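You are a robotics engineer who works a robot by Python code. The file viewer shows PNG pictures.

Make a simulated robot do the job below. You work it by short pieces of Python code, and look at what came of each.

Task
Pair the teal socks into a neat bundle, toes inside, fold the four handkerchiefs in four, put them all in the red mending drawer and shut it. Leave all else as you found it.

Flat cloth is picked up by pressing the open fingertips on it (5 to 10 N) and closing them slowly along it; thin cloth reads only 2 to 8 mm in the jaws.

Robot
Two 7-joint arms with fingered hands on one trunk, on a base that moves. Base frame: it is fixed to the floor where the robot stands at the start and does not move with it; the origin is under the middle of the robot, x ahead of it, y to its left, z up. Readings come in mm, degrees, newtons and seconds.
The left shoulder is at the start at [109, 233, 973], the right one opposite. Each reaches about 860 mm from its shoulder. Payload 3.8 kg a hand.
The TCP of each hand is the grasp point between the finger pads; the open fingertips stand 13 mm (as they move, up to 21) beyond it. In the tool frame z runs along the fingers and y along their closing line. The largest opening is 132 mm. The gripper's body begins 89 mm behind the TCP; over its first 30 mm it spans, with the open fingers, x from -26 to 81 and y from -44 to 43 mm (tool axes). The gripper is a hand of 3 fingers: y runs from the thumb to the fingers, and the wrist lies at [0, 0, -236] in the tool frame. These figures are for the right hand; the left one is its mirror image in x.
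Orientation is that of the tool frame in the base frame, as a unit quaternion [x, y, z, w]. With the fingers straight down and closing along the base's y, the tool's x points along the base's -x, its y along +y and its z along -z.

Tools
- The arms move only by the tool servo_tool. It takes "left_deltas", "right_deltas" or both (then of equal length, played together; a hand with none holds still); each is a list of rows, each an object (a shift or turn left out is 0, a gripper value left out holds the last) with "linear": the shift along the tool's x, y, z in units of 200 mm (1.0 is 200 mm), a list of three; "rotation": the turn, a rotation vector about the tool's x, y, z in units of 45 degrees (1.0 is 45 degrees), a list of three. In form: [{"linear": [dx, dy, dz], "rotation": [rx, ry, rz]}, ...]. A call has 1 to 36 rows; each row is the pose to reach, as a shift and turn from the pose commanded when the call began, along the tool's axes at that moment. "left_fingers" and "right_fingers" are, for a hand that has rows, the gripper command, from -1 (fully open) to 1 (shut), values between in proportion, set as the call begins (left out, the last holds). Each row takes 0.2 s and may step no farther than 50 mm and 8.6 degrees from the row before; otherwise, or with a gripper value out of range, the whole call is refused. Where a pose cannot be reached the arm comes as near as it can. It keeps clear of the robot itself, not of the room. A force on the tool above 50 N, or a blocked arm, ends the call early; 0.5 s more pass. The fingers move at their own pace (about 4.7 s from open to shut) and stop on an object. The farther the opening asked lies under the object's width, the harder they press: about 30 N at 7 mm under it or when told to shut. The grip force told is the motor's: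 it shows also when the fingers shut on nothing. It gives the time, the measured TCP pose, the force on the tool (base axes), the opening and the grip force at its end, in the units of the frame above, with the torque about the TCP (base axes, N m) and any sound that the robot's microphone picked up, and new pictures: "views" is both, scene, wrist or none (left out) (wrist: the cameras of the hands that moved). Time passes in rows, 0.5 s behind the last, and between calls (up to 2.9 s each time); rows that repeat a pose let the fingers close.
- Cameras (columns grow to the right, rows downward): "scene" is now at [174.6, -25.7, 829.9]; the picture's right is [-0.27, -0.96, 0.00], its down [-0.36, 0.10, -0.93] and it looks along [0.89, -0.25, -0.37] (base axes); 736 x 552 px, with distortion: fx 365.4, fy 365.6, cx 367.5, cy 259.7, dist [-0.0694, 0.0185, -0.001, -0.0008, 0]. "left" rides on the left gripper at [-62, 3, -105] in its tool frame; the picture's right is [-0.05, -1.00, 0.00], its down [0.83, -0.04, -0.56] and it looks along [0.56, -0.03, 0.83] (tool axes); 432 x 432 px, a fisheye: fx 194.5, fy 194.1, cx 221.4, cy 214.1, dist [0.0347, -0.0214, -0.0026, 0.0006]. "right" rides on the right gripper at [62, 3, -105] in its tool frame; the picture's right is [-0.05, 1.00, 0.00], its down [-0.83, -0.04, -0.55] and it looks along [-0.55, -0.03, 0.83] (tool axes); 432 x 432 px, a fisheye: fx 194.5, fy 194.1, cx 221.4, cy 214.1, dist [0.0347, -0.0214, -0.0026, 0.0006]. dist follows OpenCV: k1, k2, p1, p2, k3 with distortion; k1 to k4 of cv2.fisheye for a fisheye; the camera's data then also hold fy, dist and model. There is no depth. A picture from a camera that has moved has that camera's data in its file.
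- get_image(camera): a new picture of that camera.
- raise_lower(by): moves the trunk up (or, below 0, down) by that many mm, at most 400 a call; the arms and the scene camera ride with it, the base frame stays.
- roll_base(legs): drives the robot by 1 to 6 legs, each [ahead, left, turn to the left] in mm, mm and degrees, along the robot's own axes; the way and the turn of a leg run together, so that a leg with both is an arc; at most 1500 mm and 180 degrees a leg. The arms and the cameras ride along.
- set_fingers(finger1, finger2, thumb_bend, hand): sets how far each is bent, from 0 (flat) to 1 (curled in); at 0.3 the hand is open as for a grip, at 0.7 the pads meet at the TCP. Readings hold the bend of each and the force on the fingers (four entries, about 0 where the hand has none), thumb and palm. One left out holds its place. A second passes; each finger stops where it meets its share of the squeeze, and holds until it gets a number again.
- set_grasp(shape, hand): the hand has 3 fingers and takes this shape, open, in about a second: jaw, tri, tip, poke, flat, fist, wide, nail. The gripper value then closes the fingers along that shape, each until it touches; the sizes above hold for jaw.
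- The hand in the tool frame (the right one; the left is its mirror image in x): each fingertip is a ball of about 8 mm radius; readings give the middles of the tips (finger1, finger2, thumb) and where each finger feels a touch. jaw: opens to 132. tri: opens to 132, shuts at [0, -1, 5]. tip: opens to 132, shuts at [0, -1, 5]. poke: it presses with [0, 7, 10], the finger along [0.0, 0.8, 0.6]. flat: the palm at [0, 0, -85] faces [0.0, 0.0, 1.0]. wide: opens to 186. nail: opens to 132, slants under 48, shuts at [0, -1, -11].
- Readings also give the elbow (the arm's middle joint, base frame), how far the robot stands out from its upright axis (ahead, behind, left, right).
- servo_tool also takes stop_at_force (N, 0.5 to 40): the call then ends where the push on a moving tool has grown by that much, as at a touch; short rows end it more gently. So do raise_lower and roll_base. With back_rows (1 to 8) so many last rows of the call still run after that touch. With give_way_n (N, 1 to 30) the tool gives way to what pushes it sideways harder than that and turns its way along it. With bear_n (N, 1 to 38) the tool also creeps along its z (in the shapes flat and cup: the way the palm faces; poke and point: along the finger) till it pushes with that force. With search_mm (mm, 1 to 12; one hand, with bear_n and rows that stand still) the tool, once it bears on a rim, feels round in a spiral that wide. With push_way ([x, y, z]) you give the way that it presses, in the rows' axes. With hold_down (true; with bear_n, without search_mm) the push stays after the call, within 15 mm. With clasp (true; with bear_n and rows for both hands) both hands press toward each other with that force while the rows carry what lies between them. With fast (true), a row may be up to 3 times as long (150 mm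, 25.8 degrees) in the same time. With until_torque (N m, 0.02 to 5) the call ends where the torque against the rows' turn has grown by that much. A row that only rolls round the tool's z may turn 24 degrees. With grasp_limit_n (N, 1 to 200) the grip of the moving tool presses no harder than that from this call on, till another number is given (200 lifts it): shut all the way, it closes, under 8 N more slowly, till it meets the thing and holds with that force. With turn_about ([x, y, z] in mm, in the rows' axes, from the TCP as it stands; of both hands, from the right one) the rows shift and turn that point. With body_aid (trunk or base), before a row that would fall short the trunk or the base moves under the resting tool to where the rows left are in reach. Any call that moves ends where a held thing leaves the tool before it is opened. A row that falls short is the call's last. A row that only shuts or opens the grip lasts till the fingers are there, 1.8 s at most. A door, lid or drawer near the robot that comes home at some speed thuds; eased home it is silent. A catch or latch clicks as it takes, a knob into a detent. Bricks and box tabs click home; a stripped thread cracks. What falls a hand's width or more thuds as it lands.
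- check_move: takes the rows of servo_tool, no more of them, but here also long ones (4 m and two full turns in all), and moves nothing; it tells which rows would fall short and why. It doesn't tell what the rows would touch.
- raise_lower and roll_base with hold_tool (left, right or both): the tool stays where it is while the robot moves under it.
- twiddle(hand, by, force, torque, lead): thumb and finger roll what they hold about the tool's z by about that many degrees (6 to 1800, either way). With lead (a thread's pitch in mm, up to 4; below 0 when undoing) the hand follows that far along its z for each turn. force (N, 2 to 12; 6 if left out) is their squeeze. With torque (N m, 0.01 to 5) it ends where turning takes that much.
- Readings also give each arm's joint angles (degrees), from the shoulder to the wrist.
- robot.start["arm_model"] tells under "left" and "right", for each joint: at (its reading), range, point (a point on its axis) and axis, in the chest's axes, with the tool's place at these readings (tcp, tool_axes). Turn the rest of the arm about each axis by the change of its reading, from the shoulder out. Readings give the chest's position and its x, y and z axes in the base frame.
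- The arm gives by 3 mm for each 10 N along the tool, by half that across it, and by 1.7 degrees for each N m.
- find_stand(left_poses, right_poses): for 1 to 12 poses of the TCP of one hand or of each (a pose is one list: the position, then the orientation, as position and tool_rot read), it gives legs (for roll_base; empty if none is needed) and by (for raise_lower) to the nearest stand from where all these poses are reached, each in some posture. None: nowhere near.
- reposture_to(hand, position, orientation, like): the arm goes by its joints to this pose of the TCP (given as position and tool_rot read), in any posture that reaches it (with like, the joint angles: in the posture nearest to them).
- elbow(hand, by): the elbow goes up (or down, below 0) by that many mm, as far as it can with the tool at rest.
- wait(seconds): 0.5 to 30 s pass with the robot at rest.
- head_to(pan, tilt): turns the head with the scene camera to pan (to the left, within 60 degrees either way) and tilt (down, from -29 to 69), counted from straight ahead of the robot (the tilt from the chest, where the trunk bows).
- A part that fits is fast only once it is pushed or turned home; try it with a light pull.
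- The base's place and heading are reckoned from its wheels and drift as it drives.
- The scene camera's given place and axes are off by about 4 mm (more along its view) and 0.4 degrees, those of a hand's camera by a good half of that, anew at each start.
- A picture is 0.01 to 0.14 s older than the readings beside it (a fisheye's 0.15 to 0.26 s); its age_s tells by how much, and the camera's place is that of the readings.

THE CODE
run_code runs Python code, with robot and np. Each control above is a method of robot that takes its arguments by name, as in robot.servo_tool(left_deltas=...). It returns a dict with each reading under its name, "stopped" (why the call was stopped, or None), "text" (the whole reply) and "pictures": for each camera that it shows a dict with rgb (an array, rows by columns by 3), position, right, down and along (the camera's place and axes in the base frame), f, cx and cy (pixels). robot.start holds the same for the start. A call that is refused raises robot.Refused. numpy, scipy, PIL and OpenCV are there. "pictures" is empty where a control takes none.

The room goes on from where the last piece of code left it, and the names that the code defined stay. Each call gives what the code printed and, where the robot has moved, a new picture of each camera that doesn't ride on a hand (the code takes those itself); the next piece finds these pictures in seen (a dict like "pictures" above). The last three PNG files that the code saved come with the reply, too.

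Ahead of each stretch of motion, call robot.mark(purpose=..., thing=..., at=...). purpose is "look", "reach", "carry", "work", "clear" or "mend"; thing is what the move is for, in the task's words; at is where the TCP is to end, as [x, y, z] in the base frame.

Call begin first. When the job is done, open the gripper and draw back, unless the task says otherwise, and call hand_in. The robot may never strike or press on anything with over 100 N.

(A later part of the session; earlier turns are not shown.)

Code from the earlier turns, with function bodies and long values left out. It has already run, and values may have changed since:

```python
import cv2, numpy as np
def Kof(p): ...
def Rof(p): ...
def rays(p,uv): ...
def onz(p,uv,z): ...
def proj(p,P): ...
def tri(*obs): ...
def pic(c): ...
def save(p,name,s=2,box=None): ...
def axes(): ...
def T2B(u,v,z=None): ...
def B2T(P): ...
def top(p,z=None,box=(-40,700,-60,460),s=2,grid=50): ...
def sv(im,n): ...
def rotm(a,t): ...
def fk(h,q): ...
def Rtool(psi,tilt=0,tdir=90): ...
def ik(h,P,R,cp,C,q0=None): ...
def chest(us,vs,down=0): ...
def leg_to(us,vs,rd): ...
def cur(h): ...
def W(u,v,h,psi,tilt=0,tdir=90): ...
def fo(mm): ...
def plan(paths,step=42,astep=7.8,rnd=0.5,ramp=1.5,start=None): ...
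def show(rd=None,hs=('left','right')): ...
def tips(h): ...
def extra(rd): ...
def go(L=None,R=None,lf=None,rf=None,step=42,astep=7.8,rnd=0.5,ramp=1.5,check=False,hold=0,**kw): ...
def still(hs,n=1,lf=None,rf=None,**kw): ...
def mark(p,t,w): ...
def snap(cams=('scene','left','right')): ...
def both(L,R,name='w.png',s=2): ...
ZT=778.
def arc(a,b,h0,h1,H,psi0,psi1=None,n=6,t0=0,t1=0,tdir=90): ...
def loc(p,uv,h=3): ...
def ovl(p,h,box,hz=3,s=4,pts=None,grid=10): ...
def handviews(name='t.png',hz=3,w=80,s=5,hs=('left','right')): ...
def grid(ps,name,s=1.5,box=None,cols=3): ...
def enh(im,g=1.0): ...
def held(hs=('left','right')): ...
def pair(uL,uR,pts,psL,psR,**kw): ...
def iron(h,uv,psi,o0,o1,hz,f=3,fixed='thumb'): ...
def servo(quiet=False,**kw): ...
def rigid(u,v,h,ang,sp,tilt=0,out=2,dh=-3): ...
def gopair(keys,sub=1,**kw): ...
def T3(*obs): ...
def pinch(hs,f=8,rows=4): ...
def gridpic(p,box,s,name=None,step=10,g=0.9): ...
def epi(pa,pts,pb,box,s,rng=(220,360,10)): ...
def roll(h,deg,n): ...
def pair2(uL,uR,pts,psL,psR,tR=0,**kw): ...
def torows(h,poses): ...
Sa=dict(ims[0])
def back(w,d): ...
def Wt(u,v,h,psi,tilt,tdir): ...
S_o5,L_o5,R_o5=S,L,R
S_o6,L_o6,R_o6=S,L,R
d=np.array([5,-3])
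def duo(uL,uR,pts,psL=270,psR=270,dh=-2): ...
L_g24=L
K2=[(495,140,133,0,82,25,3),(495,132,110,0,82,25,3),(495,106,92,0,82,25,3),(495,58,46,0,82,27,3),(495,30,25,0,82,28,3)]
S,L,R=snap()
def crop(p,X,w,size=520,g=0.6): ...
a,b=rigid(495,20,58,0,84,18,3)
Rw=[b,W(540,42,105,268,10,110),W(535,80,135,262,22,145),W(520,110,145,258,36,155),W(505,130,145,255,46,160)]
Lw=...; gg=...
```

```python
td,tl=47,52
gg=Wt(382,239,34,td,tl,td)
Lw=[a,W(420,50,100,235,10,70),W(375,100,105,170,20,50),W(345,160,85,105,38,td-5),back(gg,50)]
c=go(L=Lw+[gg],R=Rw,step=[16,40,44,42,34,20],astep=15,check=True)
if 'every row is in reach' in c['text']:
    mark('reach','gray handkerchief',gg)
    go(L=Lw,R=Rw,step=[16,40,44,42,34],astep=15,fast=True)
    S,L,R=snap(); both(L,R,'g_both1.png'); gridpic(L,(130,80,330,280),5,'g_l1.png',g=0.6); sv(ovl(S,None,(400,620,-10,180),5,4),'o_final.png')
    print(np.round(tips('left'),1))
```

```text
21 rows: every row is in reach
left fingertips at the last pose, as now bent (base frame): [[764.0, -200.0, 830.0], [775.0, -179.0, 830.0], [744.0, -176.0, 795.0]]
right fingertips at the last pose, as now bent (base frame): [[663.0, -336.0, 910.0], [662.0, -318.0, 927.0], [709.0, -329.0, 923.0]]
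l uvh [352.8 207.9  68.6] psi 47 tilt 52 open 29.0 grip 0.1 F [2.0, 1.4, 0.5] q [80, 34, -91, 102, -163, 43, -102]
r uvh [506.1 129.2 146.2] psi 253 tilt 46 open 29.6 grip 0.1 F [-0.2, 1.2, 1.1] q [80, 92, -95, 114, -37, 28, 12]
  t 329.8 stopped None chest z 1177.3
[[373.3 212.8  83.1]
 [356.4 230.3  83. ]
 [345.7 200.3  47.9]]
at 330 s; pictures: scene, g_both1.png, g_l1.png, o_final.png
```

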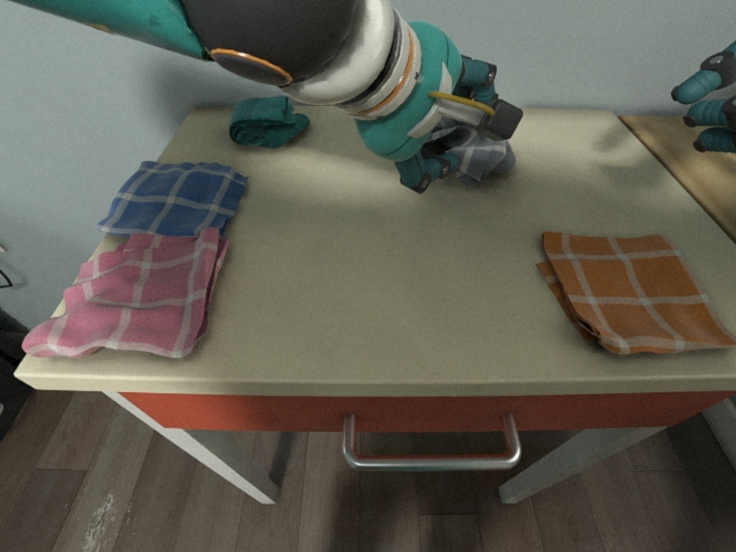

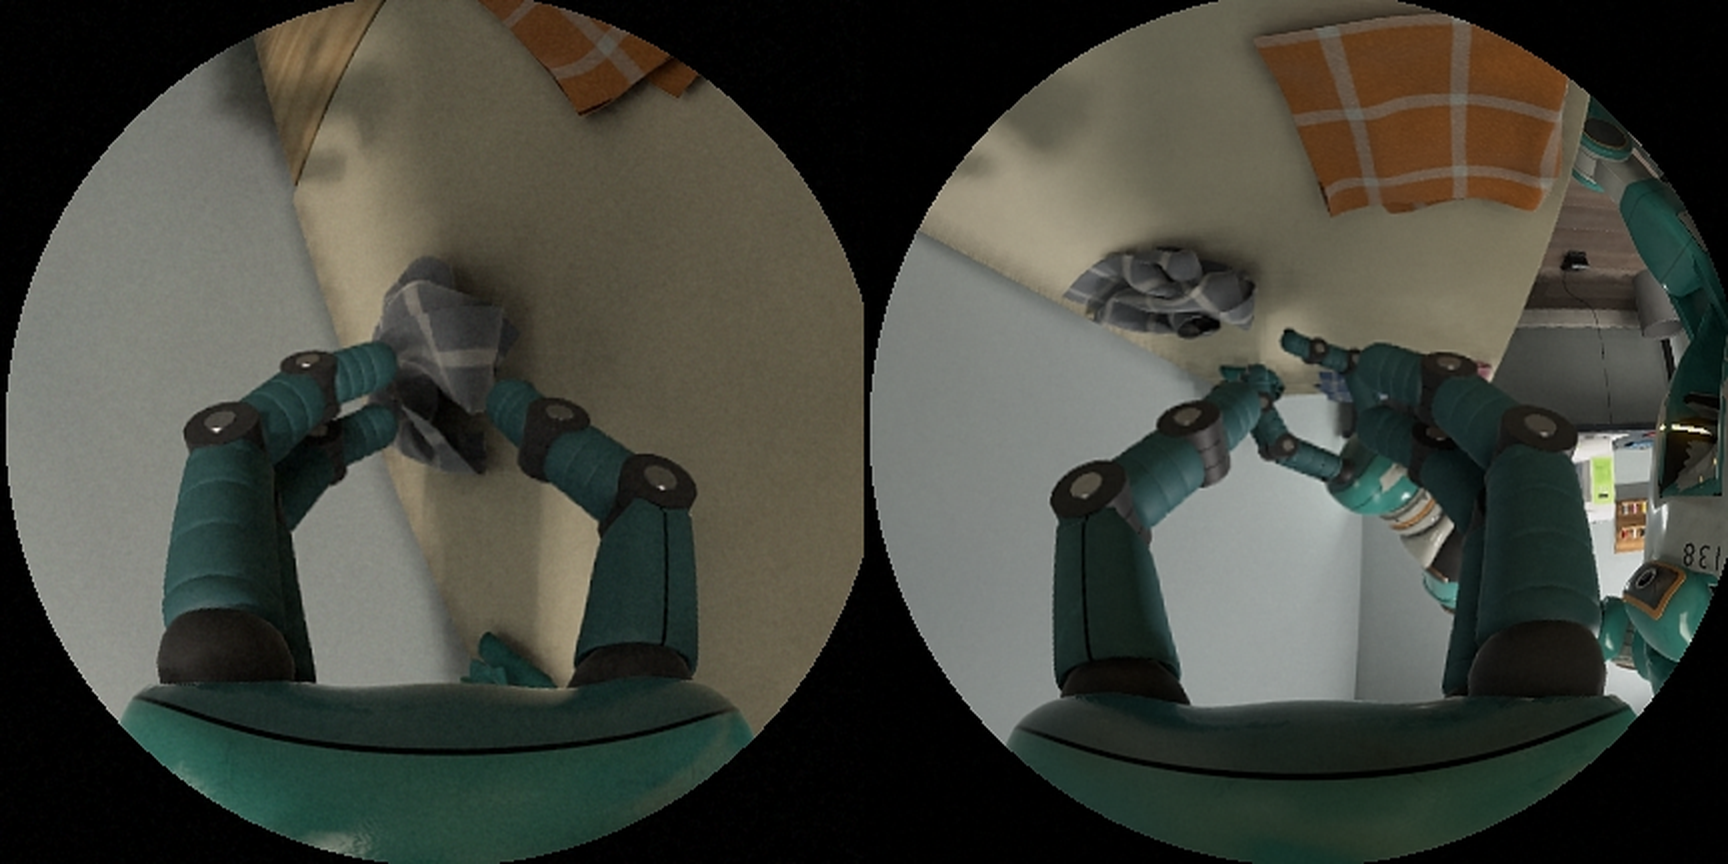

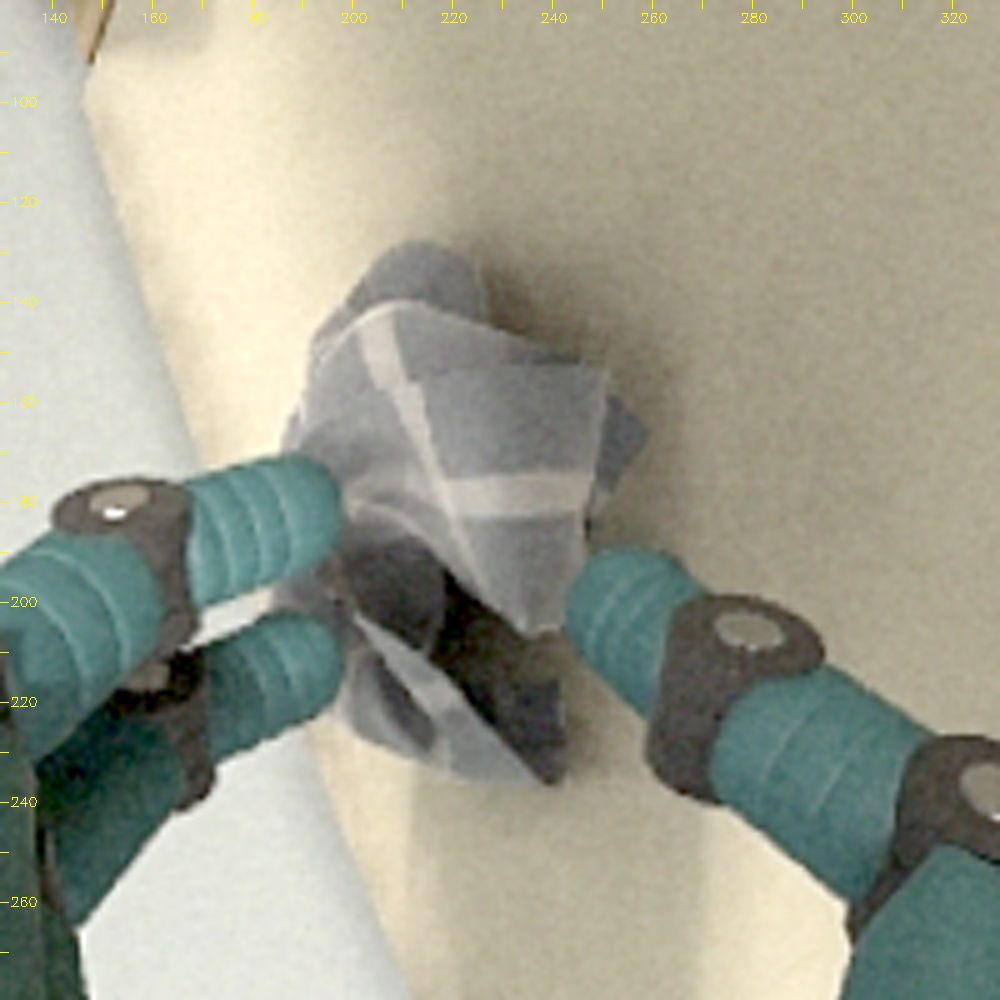

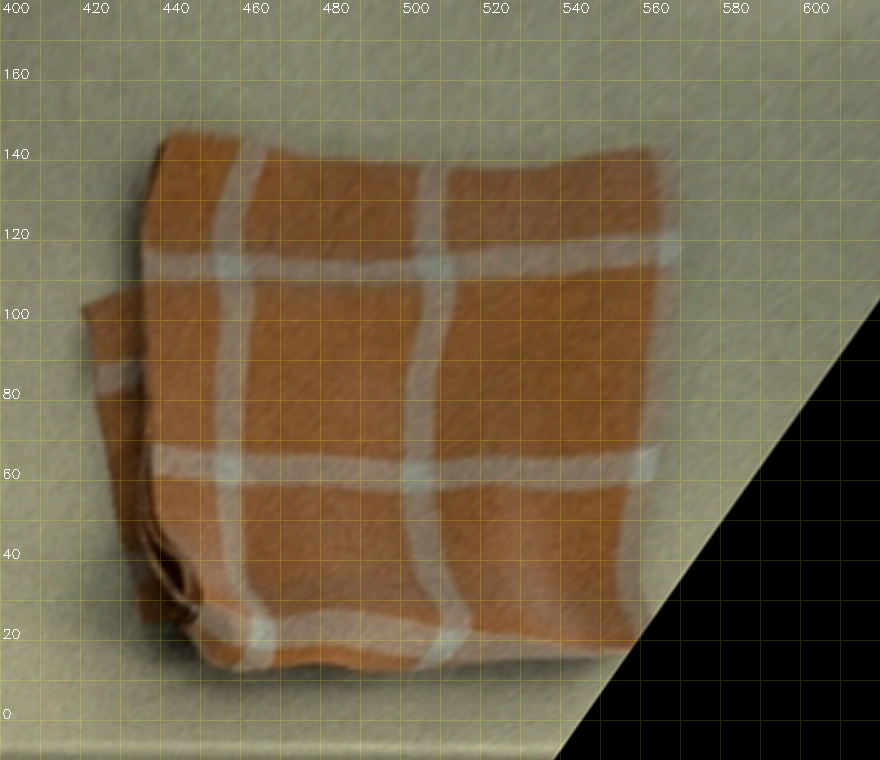

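```python
L_g1=L
for n,p1,p2,p3 in (('a',(251,154),(245,90),(480,180)),('cross',(219,178),(274,86),(469,147)),('left stripe',(247,178),(256,76),(463,172)),('right stripe',(211,157),(271,102),(490,147)),('left apex',(237,206),(272,63),(444,153)),('3',(259,166),(247,82),(467,185)),('ridge2 stripe',(205,141),(272,119),(504,149))):
    print(n,T3((L,p1),(L_g24,p2)),T3((L,p1),(Sa,p3)))
gridpic(R,(130,110,250,190),9,'g_r1.png',g=0.6)
```

```text
a (array([385.5, 218.6,  15.1]), [0.1, 0.1]) (array([387.7, 216.4,  16.5]), [2.7, 2.7])
cross (array([376.5, 238.2,  42. ]), [0.1, 0.1]) (array([374.7, 230.2,  47.9]), [0.1, 0.1])
left stripe (array([367.4, 225.1,  24.8]), [0.1, 0.1]) (array([370.5, 227.4,  20.5]), [2.9, 2.9])
right stripe (array([395.5, 236. ,  42.9]), [0.3, 0.3]) (array([392.1, 222.1,  52.9]), [1.8, 1.8])
left apex (array([349.4, 236.1,  37.2]), [0.4, 0.4]) (array([349.3, 232.2,  39.9]), [0.6, 0.6])
3 (array([375.2, 226.9,   3.5]), [0.6, 0.6]) (array([377.6, 224.2,   4.5]), [2.5, 2.5])
ridge2 stripe (array([416.8, 247.3,  34.3]), [1.0, 1.0]) (array([418.6, 246.6,  35.2]), [1.6, 1.6])
at 330 s; pictures: g_r1.png
```

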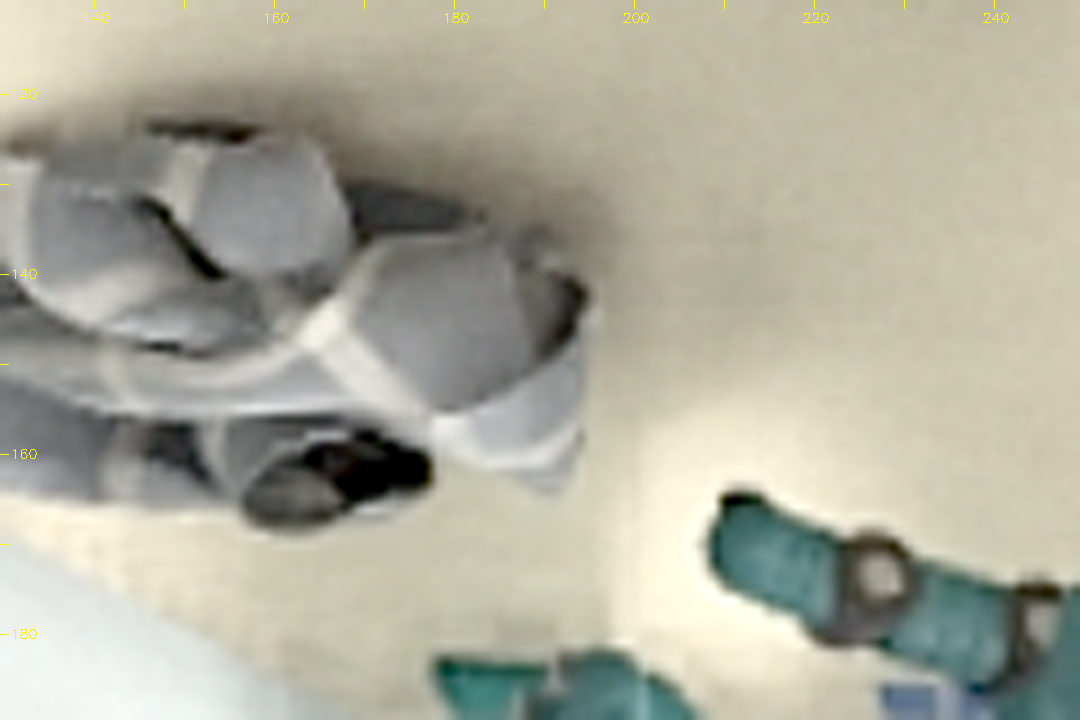

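```python
off=np.array([11.1,11.9,20.9])
Lw=[Wt(*(np.array(t)+off),47,52,47) for t in ((352,209,21),(360,218.5,14),(372.5,231.5,14))]
c=go(L=Lw,step=[14,10,9],rnd=0.3,check=True)
if 'every row is in reach' in c['text']:
    mark('reach','gray handkerchief',Lw[-1])
    go(L=Lw,step=[14,10,9],rnd=0.3,lf=36)
    S,L,R=snap()
    a=gridpic(L,(160,110,300,260),5,g=0.6); b=gridpic(R,(130,100,250,200),7.5,g=0.6)
    sv(np.concatenate([a,b],1),'g_z2.png'); print(np.round(tips('left'),1))
```

```text
7 rows: every row is in reach
left fingertips at the last pose, as now bent (base frame): [[768.0, -200.0, 830.0], [779.0, -179.0, 830.0], [748.0, -176.0, 795.0]]
l uvh [381.5 239.7  37.4] psi 47 tilt 52 open 36.2 grip 0.1 F [1.6, 1.4, 0.1] q [75, 26, -86, 87, -162, 38, -111]
  t 331.7 stopped None chest z 1177.2
[[403.2 246.   55.1]
 [386.  262.8  55.7]
 [372.1 229.8  13.6]]
at 332 s; pictures: scene, g_z2.png
```

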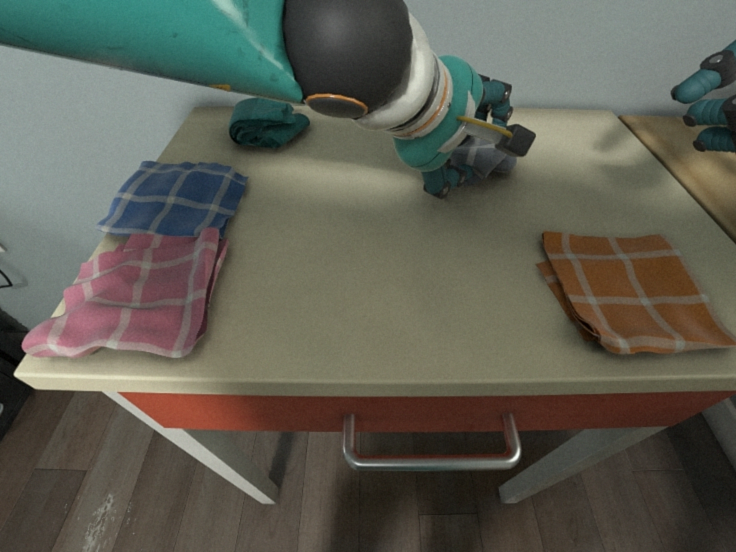

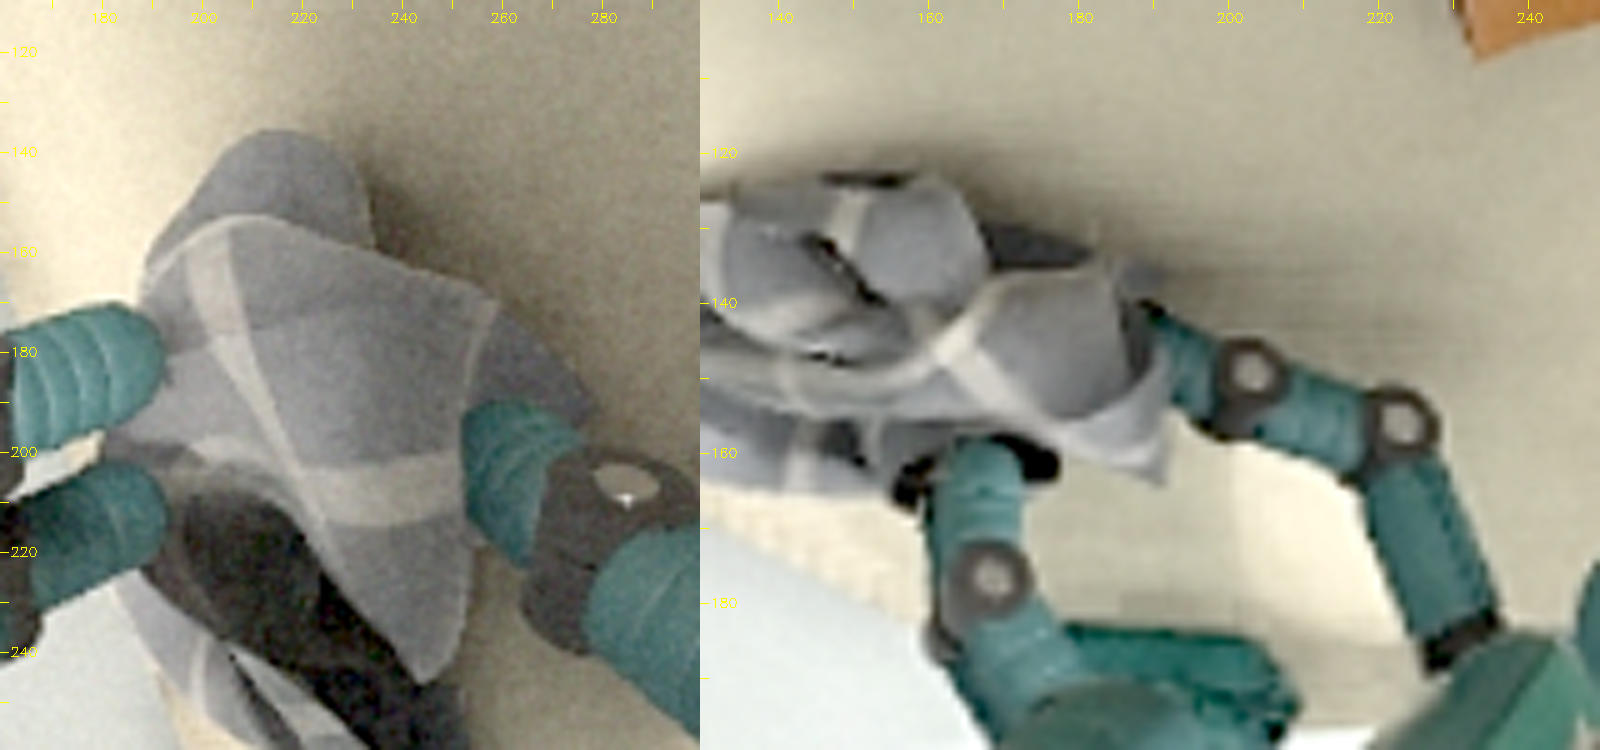

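```python
print('a',T3((L,(259,170)),(R,(189,141))))
print('left stripe',T3((L,(252,207)),(R,(191,155))))
print('apex',T3((L,(244,246)),(R,(191,164))))
print('right stripe',T3((L,(204,177)),(R,(174,155))))
print('before a',T3((L_g1,(251,154)),(R,(194,142))),'apex',T3((L_g1,(237,206)),(R,(191,164))))
for t in tips('left'): print(proj(R,T2B(t[0],t[1],t[2]+ZT)),proj(L,T2B(t[0],t[1],t[2]+ZT)))
gridpic(S,(410,110,530,205),9,'g_s2.png',g=0.6)
```

```text
a (array([392.1, 222.9,  16.1]), [2.0, 2.0])
left stripe (array([372.3, 228.2,  29.5]), [2.3, 2.3])
apex (array([351.5, 239.4,  36. ]), [0.7, 0.7])
right stripe (array([401.5, 241.6,  42.6]), [0.7, 0.7])
before a (array([385.4, 218.8,  16. ]), [0.7, 0.7]) apex (array([349.2, 240.8,  34.9]), [0.7, 0.7])
[[170.1 162.2]] [[182.2 182.1]]
[[167.  168.5]] [[183.  214.2]]
[[191.9 145.5]] [[264.2 202.5]]
at 332 s; pictures: g_s2.png
```

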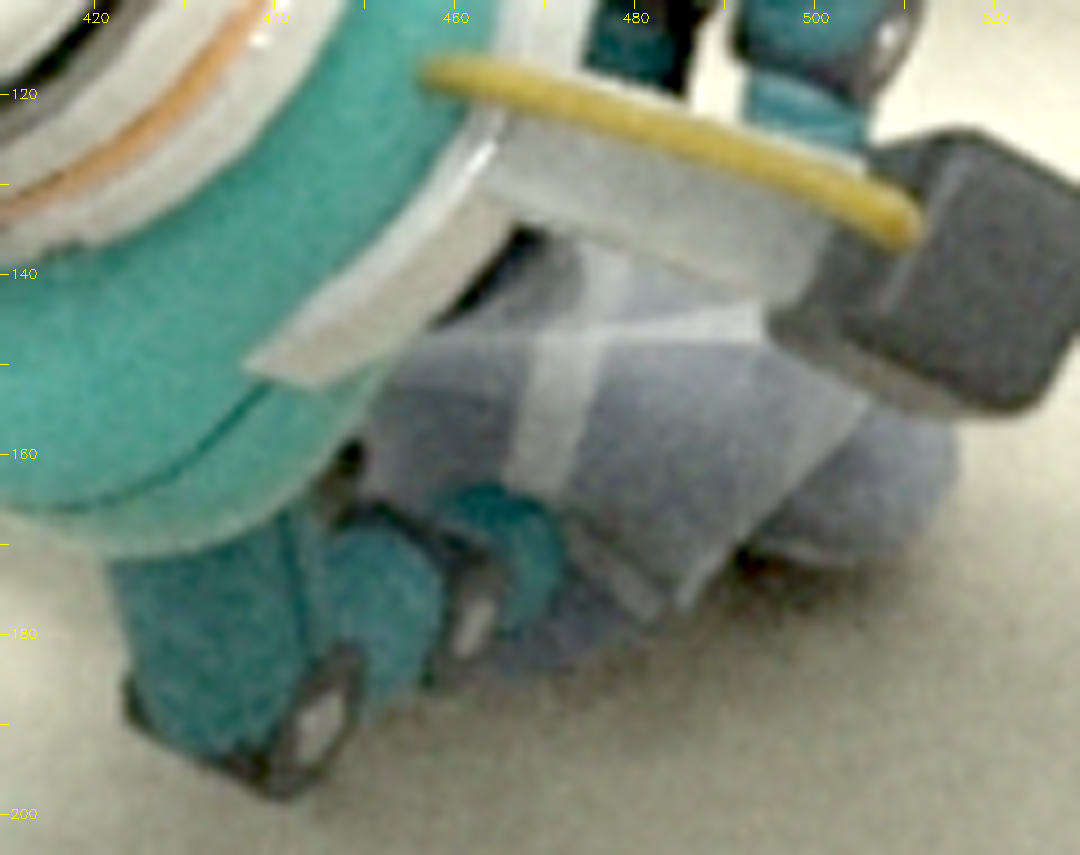

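```python
g=Wt(386,243.5,39,47,52,47)
mark('work','gray handkerchief',g)
go(L=[g],step=2,ramp=0.5,lf=0,hold=5)
S,L,R=snap()
a=gridpic(L,(160,110,300,260),5,g=0.6); b=gridpic(R,(130,100,250,200),7.5,g=0.6)
sv(np.concatenate([a,b],1),'g_z3.png')
```

```text
l uvh [383.3 241.4  42.1] psi 47 tilt 52 open 0.0 grip 29.8 F [2.2, 1.3, 0.3] q [75, 26, -86, 87, -161, 38, -111]
  t 334.0 stopped None chest z 1177.2
at 334 s; pictures: scene, g_z3.png
```

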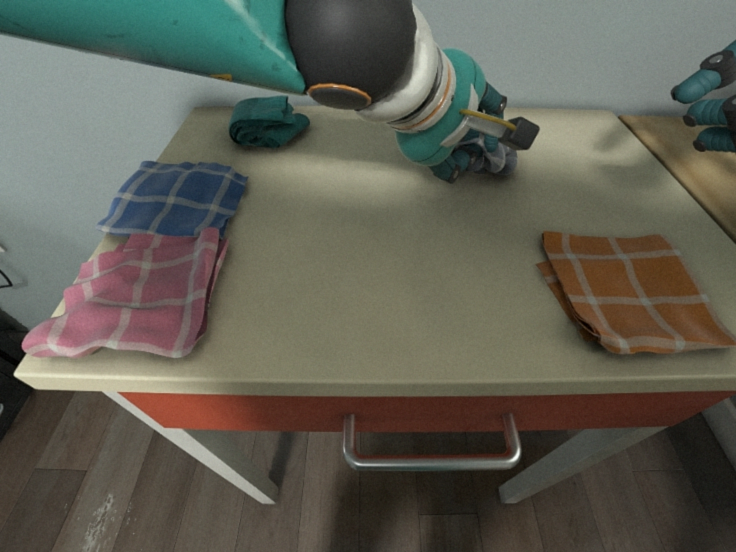

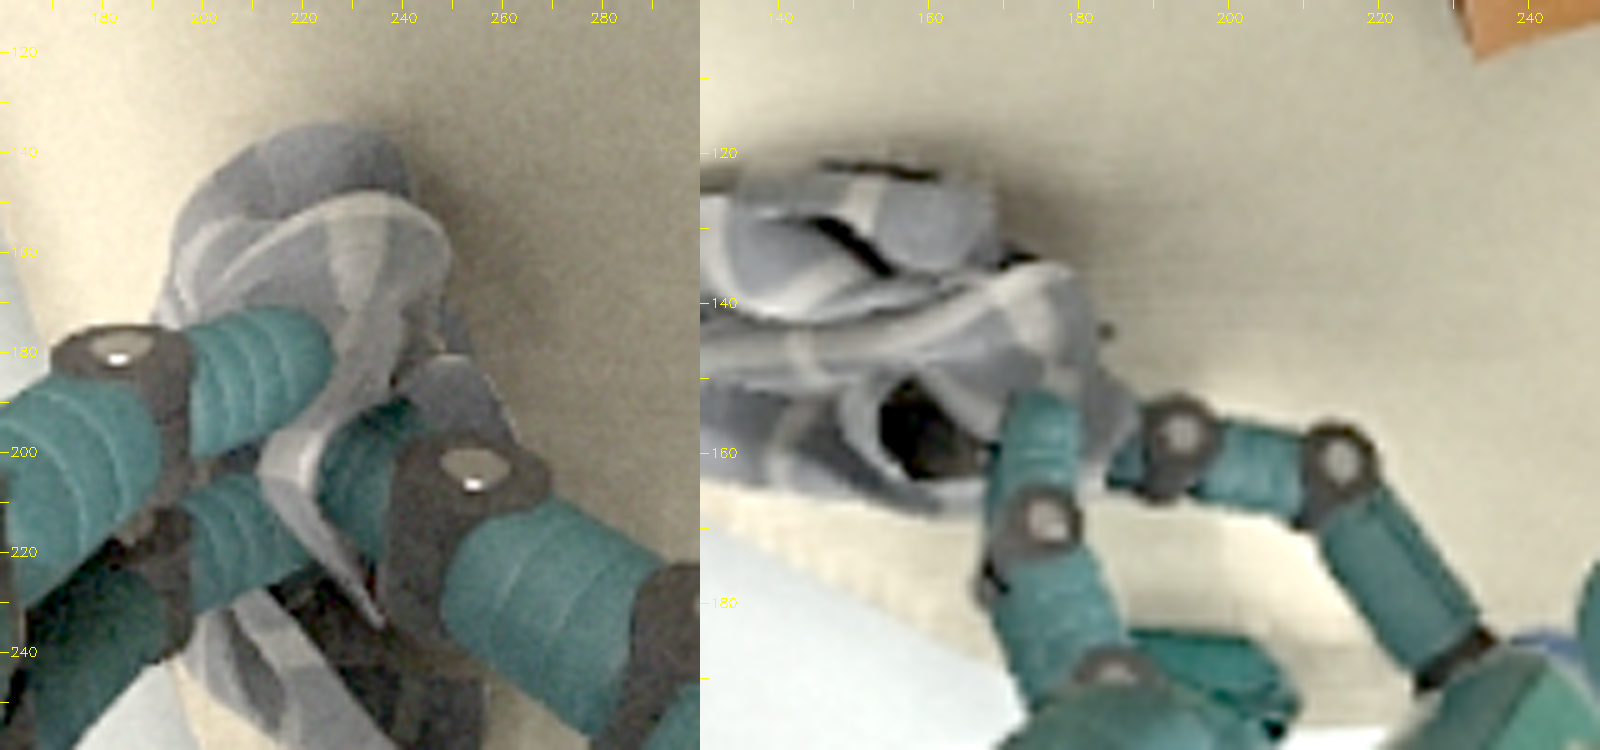

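```python
Lw=[Wt(378,238,110,50,44,47),Wt(330,200,235,70,22,40),Wt(260,140,352,95,3,20)]
Rw=[W(495,128,148,258,52,165),W(465,122,156,264,63,173),W(432,118,165,270,72,180)]
c=go(L=Lw,R=Rw,step=[26,36,34],check=True)
if 'every row is in reach' in c['text']:
    mark('carry','gray handkerchief',Lw[-1])
    go(L=Lw,R=Rw,step=[26,36,34]); held(['left'])
```

```text
13 rows: every row is in reach
left fingertips at the last pose, as now bent (base frame): [[638.0, -100.0, 1130.0], [628.0, -78.0, 1130.0], [622.0, -94.0, 1131.0]]
right fingertips at the last pose, as now bent (base frame): [[632.0, -269.0, 930.0], [629.0, -261.0, 952.0], [676.0, -253.0, 941.0]]
l uvh [258.7 140.1 357.3] psi 95 tilt 3 open 0.0 grip 30.4 F [-0.1, -0.1, -0.3] q [116, 41, -73, 88, -69, 95, -101]
r uvh [432.4 118.3 164.2] psi 270 tilt 72 open 29.6 grip 0.0 F [0.1, 1.4, 1.0] q [61, 78, -76, 98, -8, 51, -21]
  t 337.6 stopped None chest z 1177.2
at 338 s; pictures: scene
```

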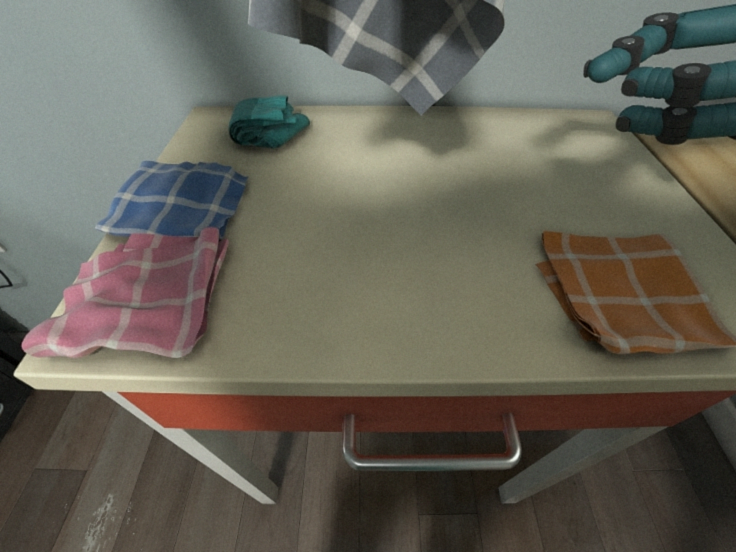

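```python
S,L,R=snap(); both(L,R,'g_both4.png'); gridpic(S,(230,0,530,260),4,'g_s4.png',g=0.7)
a=gridpic(R,(140,70,300,310),4,g=0.6); b=gridpic(L,(140,60,300,300),4,g=0.6); sv(np.concatenate([a,b],1),'g_z4.png')
```

```text
at 339 s; pictures: g_both4.png, g_s4.png, g_z4.png
```

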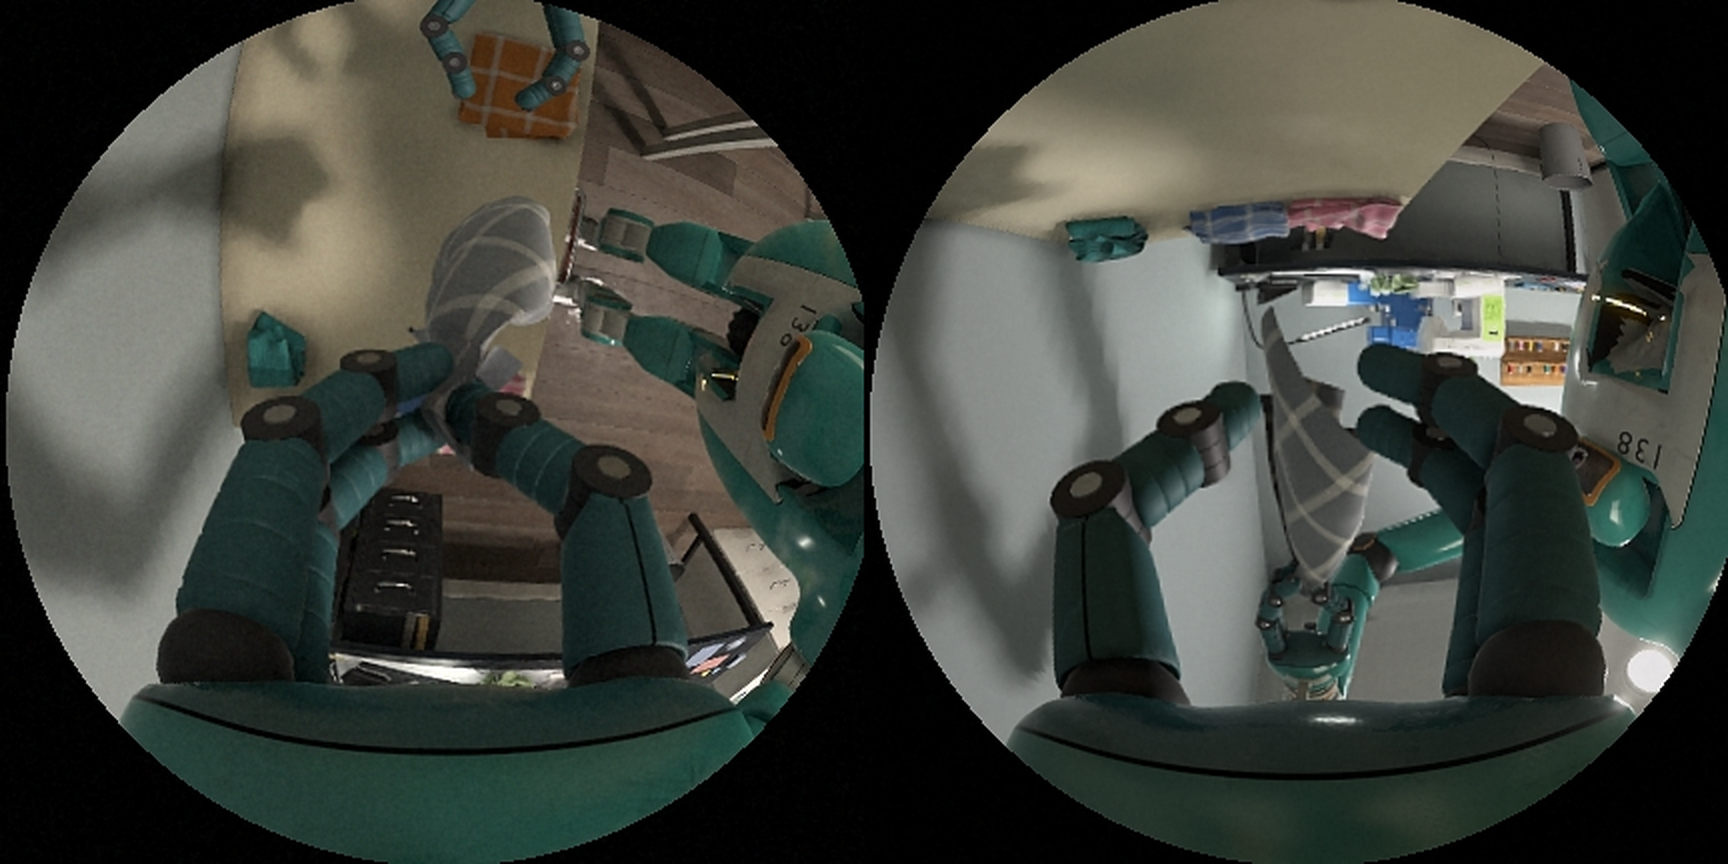

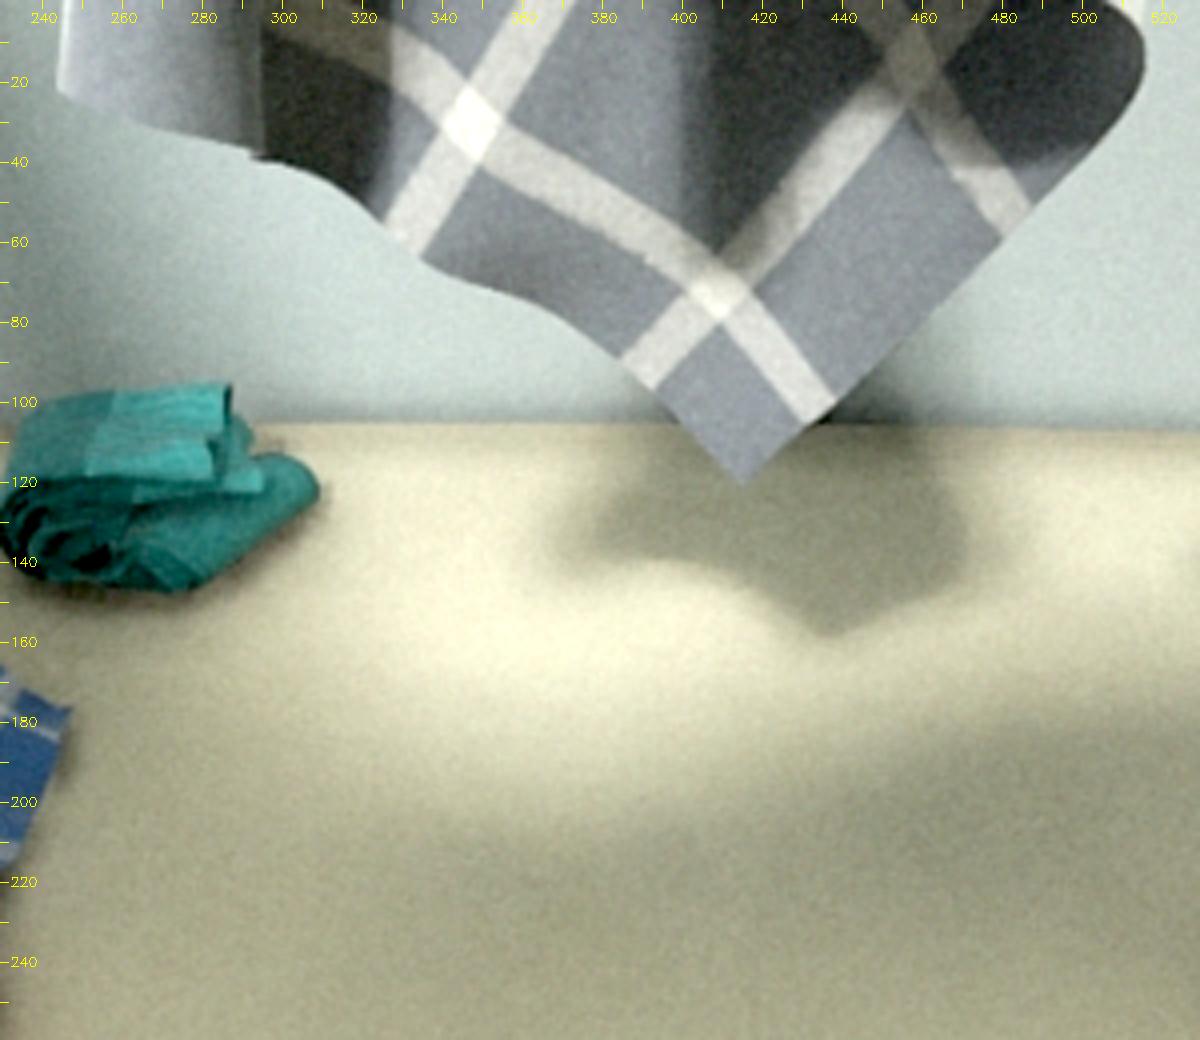

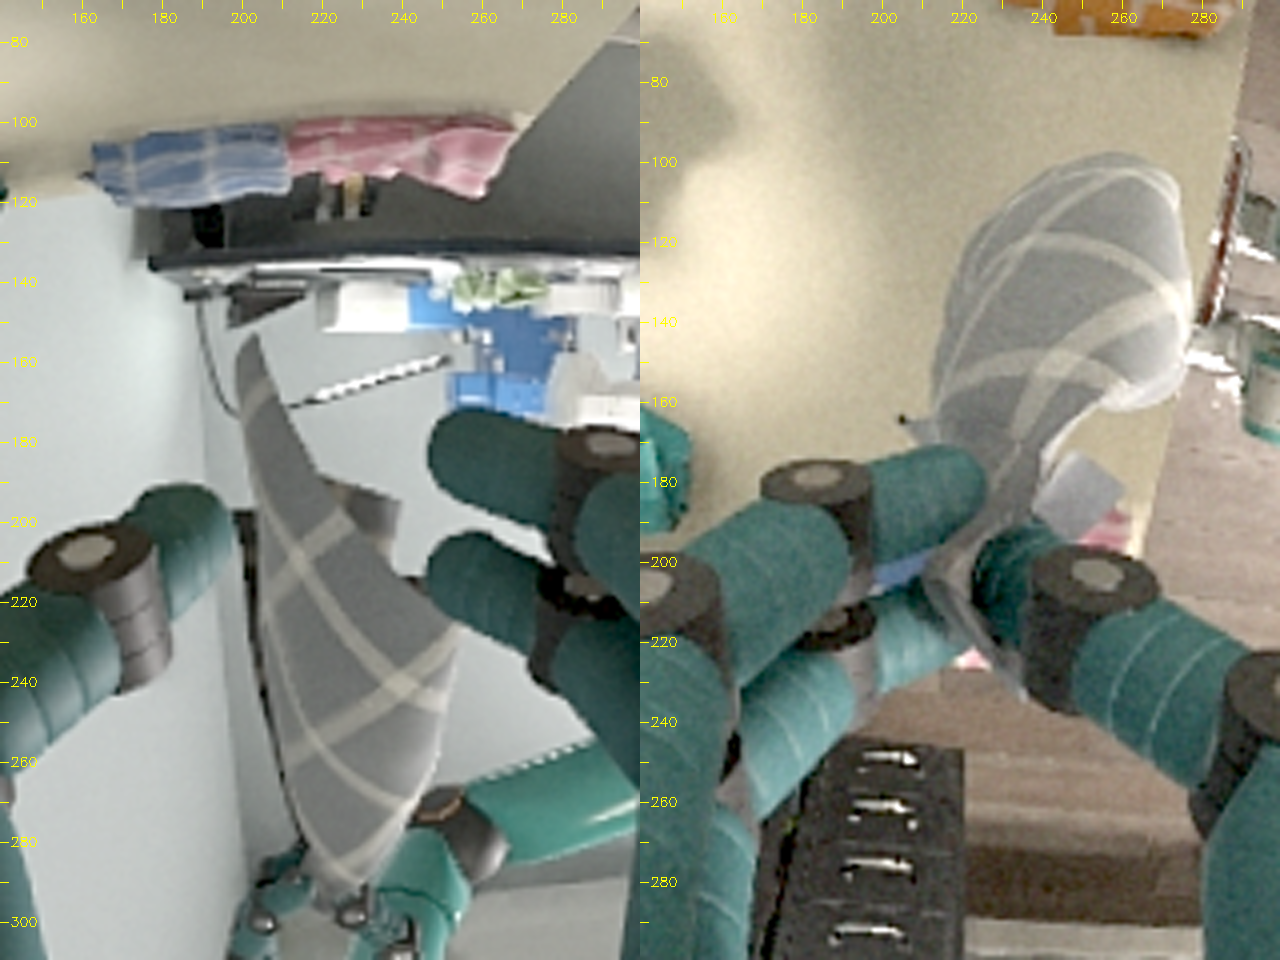

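```python
S_g4,R_g4=S,R
for n,s_,r_ in (('X',(416,120),(203,153)),('cross',(409,72),(203,172)),('R stripe',(434,103),(206,166)),('R stripe2',(484,56),(226,200))):
    print(n,T3((S,np.array(s_)+d),(R,r_)))
g=Wt(294,146,178,270,100,180)
c=go(L=[Wt(259,140,382,95,3,20)],R=[back(g,60),g],check=True)
```

```text
X (array([306.5, 141.3, 125.8]), [0.8, 0.8])
cross (array([298.7, 145.1, 153.9]), [3.3, 3.3])
R stripe (array([317.1, 137.2, 141.4]), [1.6, 1.6])
R stripe2 (array([338.5, 115.5, 179.5]), [1.6, 1.6])
7 rows: every row is in reach
left fingertips at the last pose, as now bent (base frame): [[637.0, -101.0, 1160.0], [628.0, -79.0, 1159.0], [622.0, -94.0, 1161.0]]
right fingertips at the last pose, as now bent (base frame): [[621.0, -127.0, 944.0], [622.0, -130.0, 968.0], [667.0, -117.0, 956.0]]
at 339 s; pictures: scene
```

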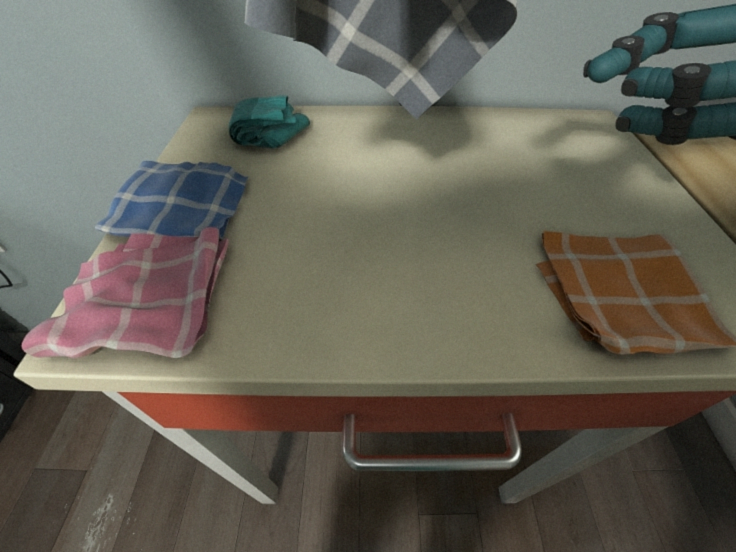

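```python
g=Wt(302,143.5,178,250,100,160)
Lw=[Wt(259,140,382.3,95,3,20)]; Rw=[back(g,52)]
c=go(L=Lw,R=Rw+[g],check=True)
if 'every row is in reach' in c['text']:
    mark('reach','gray handkerchief',g)
    go(L=Lw,R=Rw,rf=26,astep=6.5)
```

```text
8 rows: every row is in reach
left fingertips at the last pose, as now bent (base frame): [[637.0, -101.0, 1160.0], [628.0, -79.0, 1160.0], [622.0, -94.0, 1161.0]]
right fingertips at the last pose, as now bent (base frame): [[620.0, -127.0, 945.0], [620.0, -130.0, 968.0], [667.0, -134.0, 956.0]]
l uvh [259.4 139.9 386.8] psi 95 tilt 3 open 0.0 grip 29.8 F [0.4, 0.5, -0.2] q [118, 41, -72, 84, -67, 98, -102]
r uvh [354.6 124.1 168.5] psi 250 tilt 100 open 25.2 grip 0.0 F [0.8, 1.8, 1.2] q [32, 61, -55, 104, 18, 36, -54]
  t 340.9 stopped None chest z 1177.7
at 341 s; pictures: scene
```

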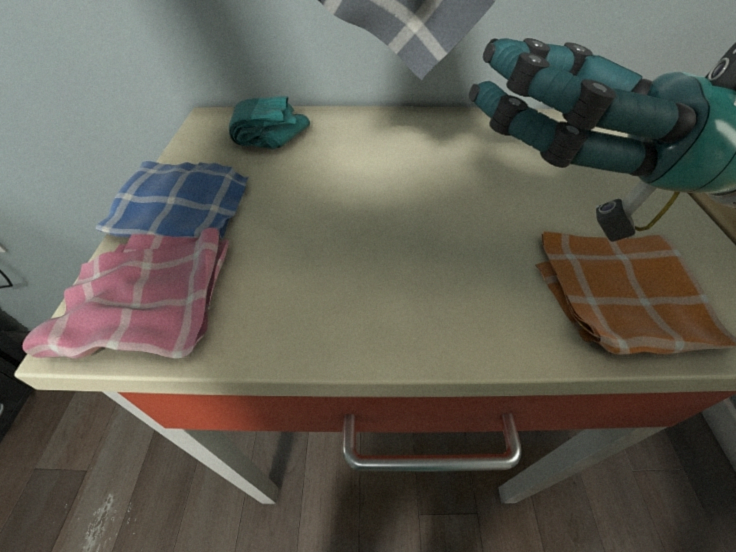

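```python
S,L,R=snap()
a=gridpic(R,(170,130,280,280),5,g=0.7); c=gridpic(S,(360,0,520,150),5,g=0.8)
sv(np.concatenate([a,c],1),'g_z5.png')
print(np.round(tips('right'),1))
```

```text
[[341.  107.  157.2]
 [343.6 105.3 181.7]
 [358.5 146.5 168.5]]
at 341 s; pictures: g_z5.png
```

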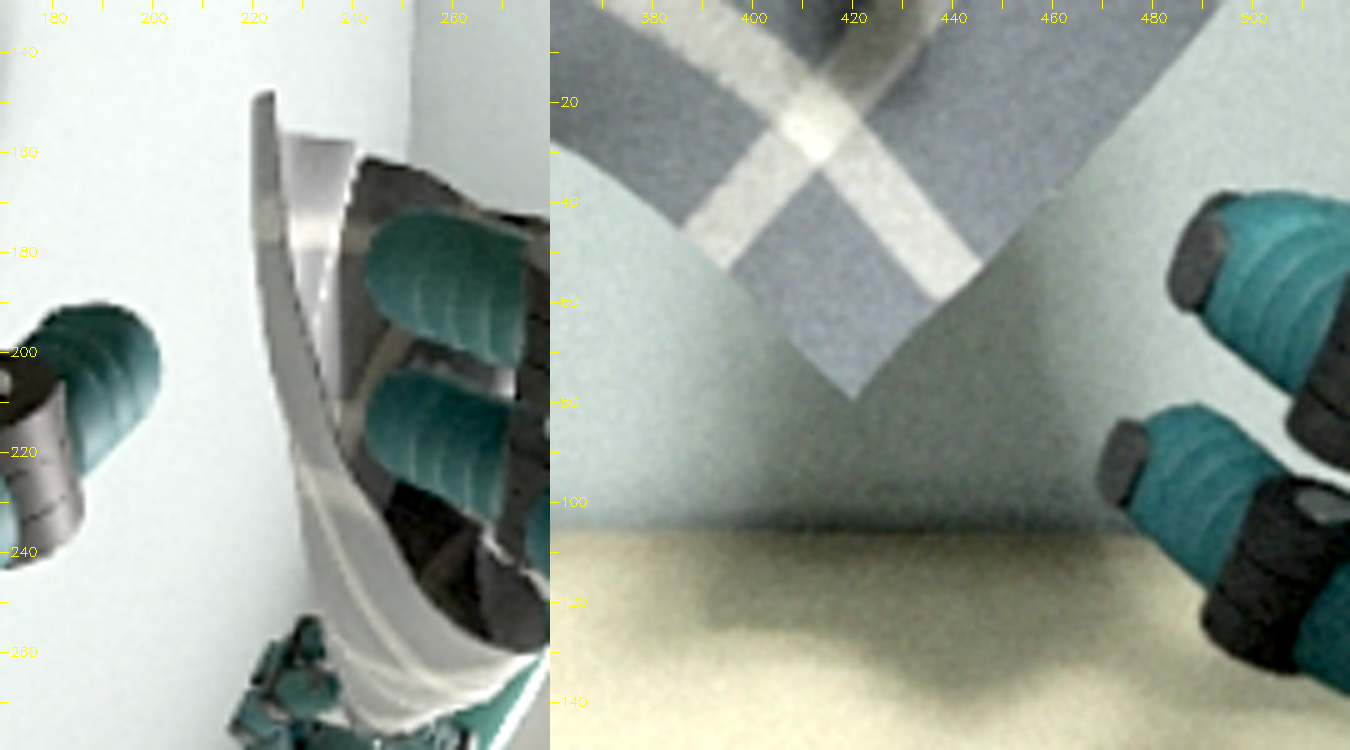

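```python
Xc,e=T3((S,np.array((420,80))+d),(R,(223,148))); print(Xc,e)
print(T3((S,np.array((442,56))+d),(R,(226,175))),T3((S,np.array((413,25))+d),(R,(221,178))))
tg=Xc+np.array([-4.5,1.5,22]); print(tg)
if np.linalg.norm(tg-[302,143.5,178])<9:
    g=Wt(*tg,250,100,160)
    mark('reach','gray handkerchief',g)
    go(R=[g],step=16,quiet=True)
    R1=pic('right'); S1=pic('scene')
    mark('work','gray handkerchief',g)
    still(['right'],1,rf=0)
    S,L,R=snap()
    a=gridpic(R1,(160,120,290,270),4,g=0.6); a2=gridpic(R,(160,120,290,270),4,g=0.6); b=gridpic(S,(350,0,480,150),4,g=0.8)
    sv(np.concatenate([a,a2,b],1),'g_z6.png')
```

```text
[305.8 139.8 154.4] [0.6, 0.6]
(array([317.3, 134.1, 171.9]), [0.4, 0.4]) (array([299.2, 145.4, 186.9]), [0.4, 0.4])
[301.3 141.3 176.4]
r uvh [305.6 139.5 175.4] psi 250 tilt 100 open 0.0 grip 20.3 F [0.5, 2.0, 1.3] q [36, 54, -55, 103, 17, 30, -54]
  t 344.1 stopped None chest z 1177.7
at 344 s; pictures: scene, g_z6.png
```

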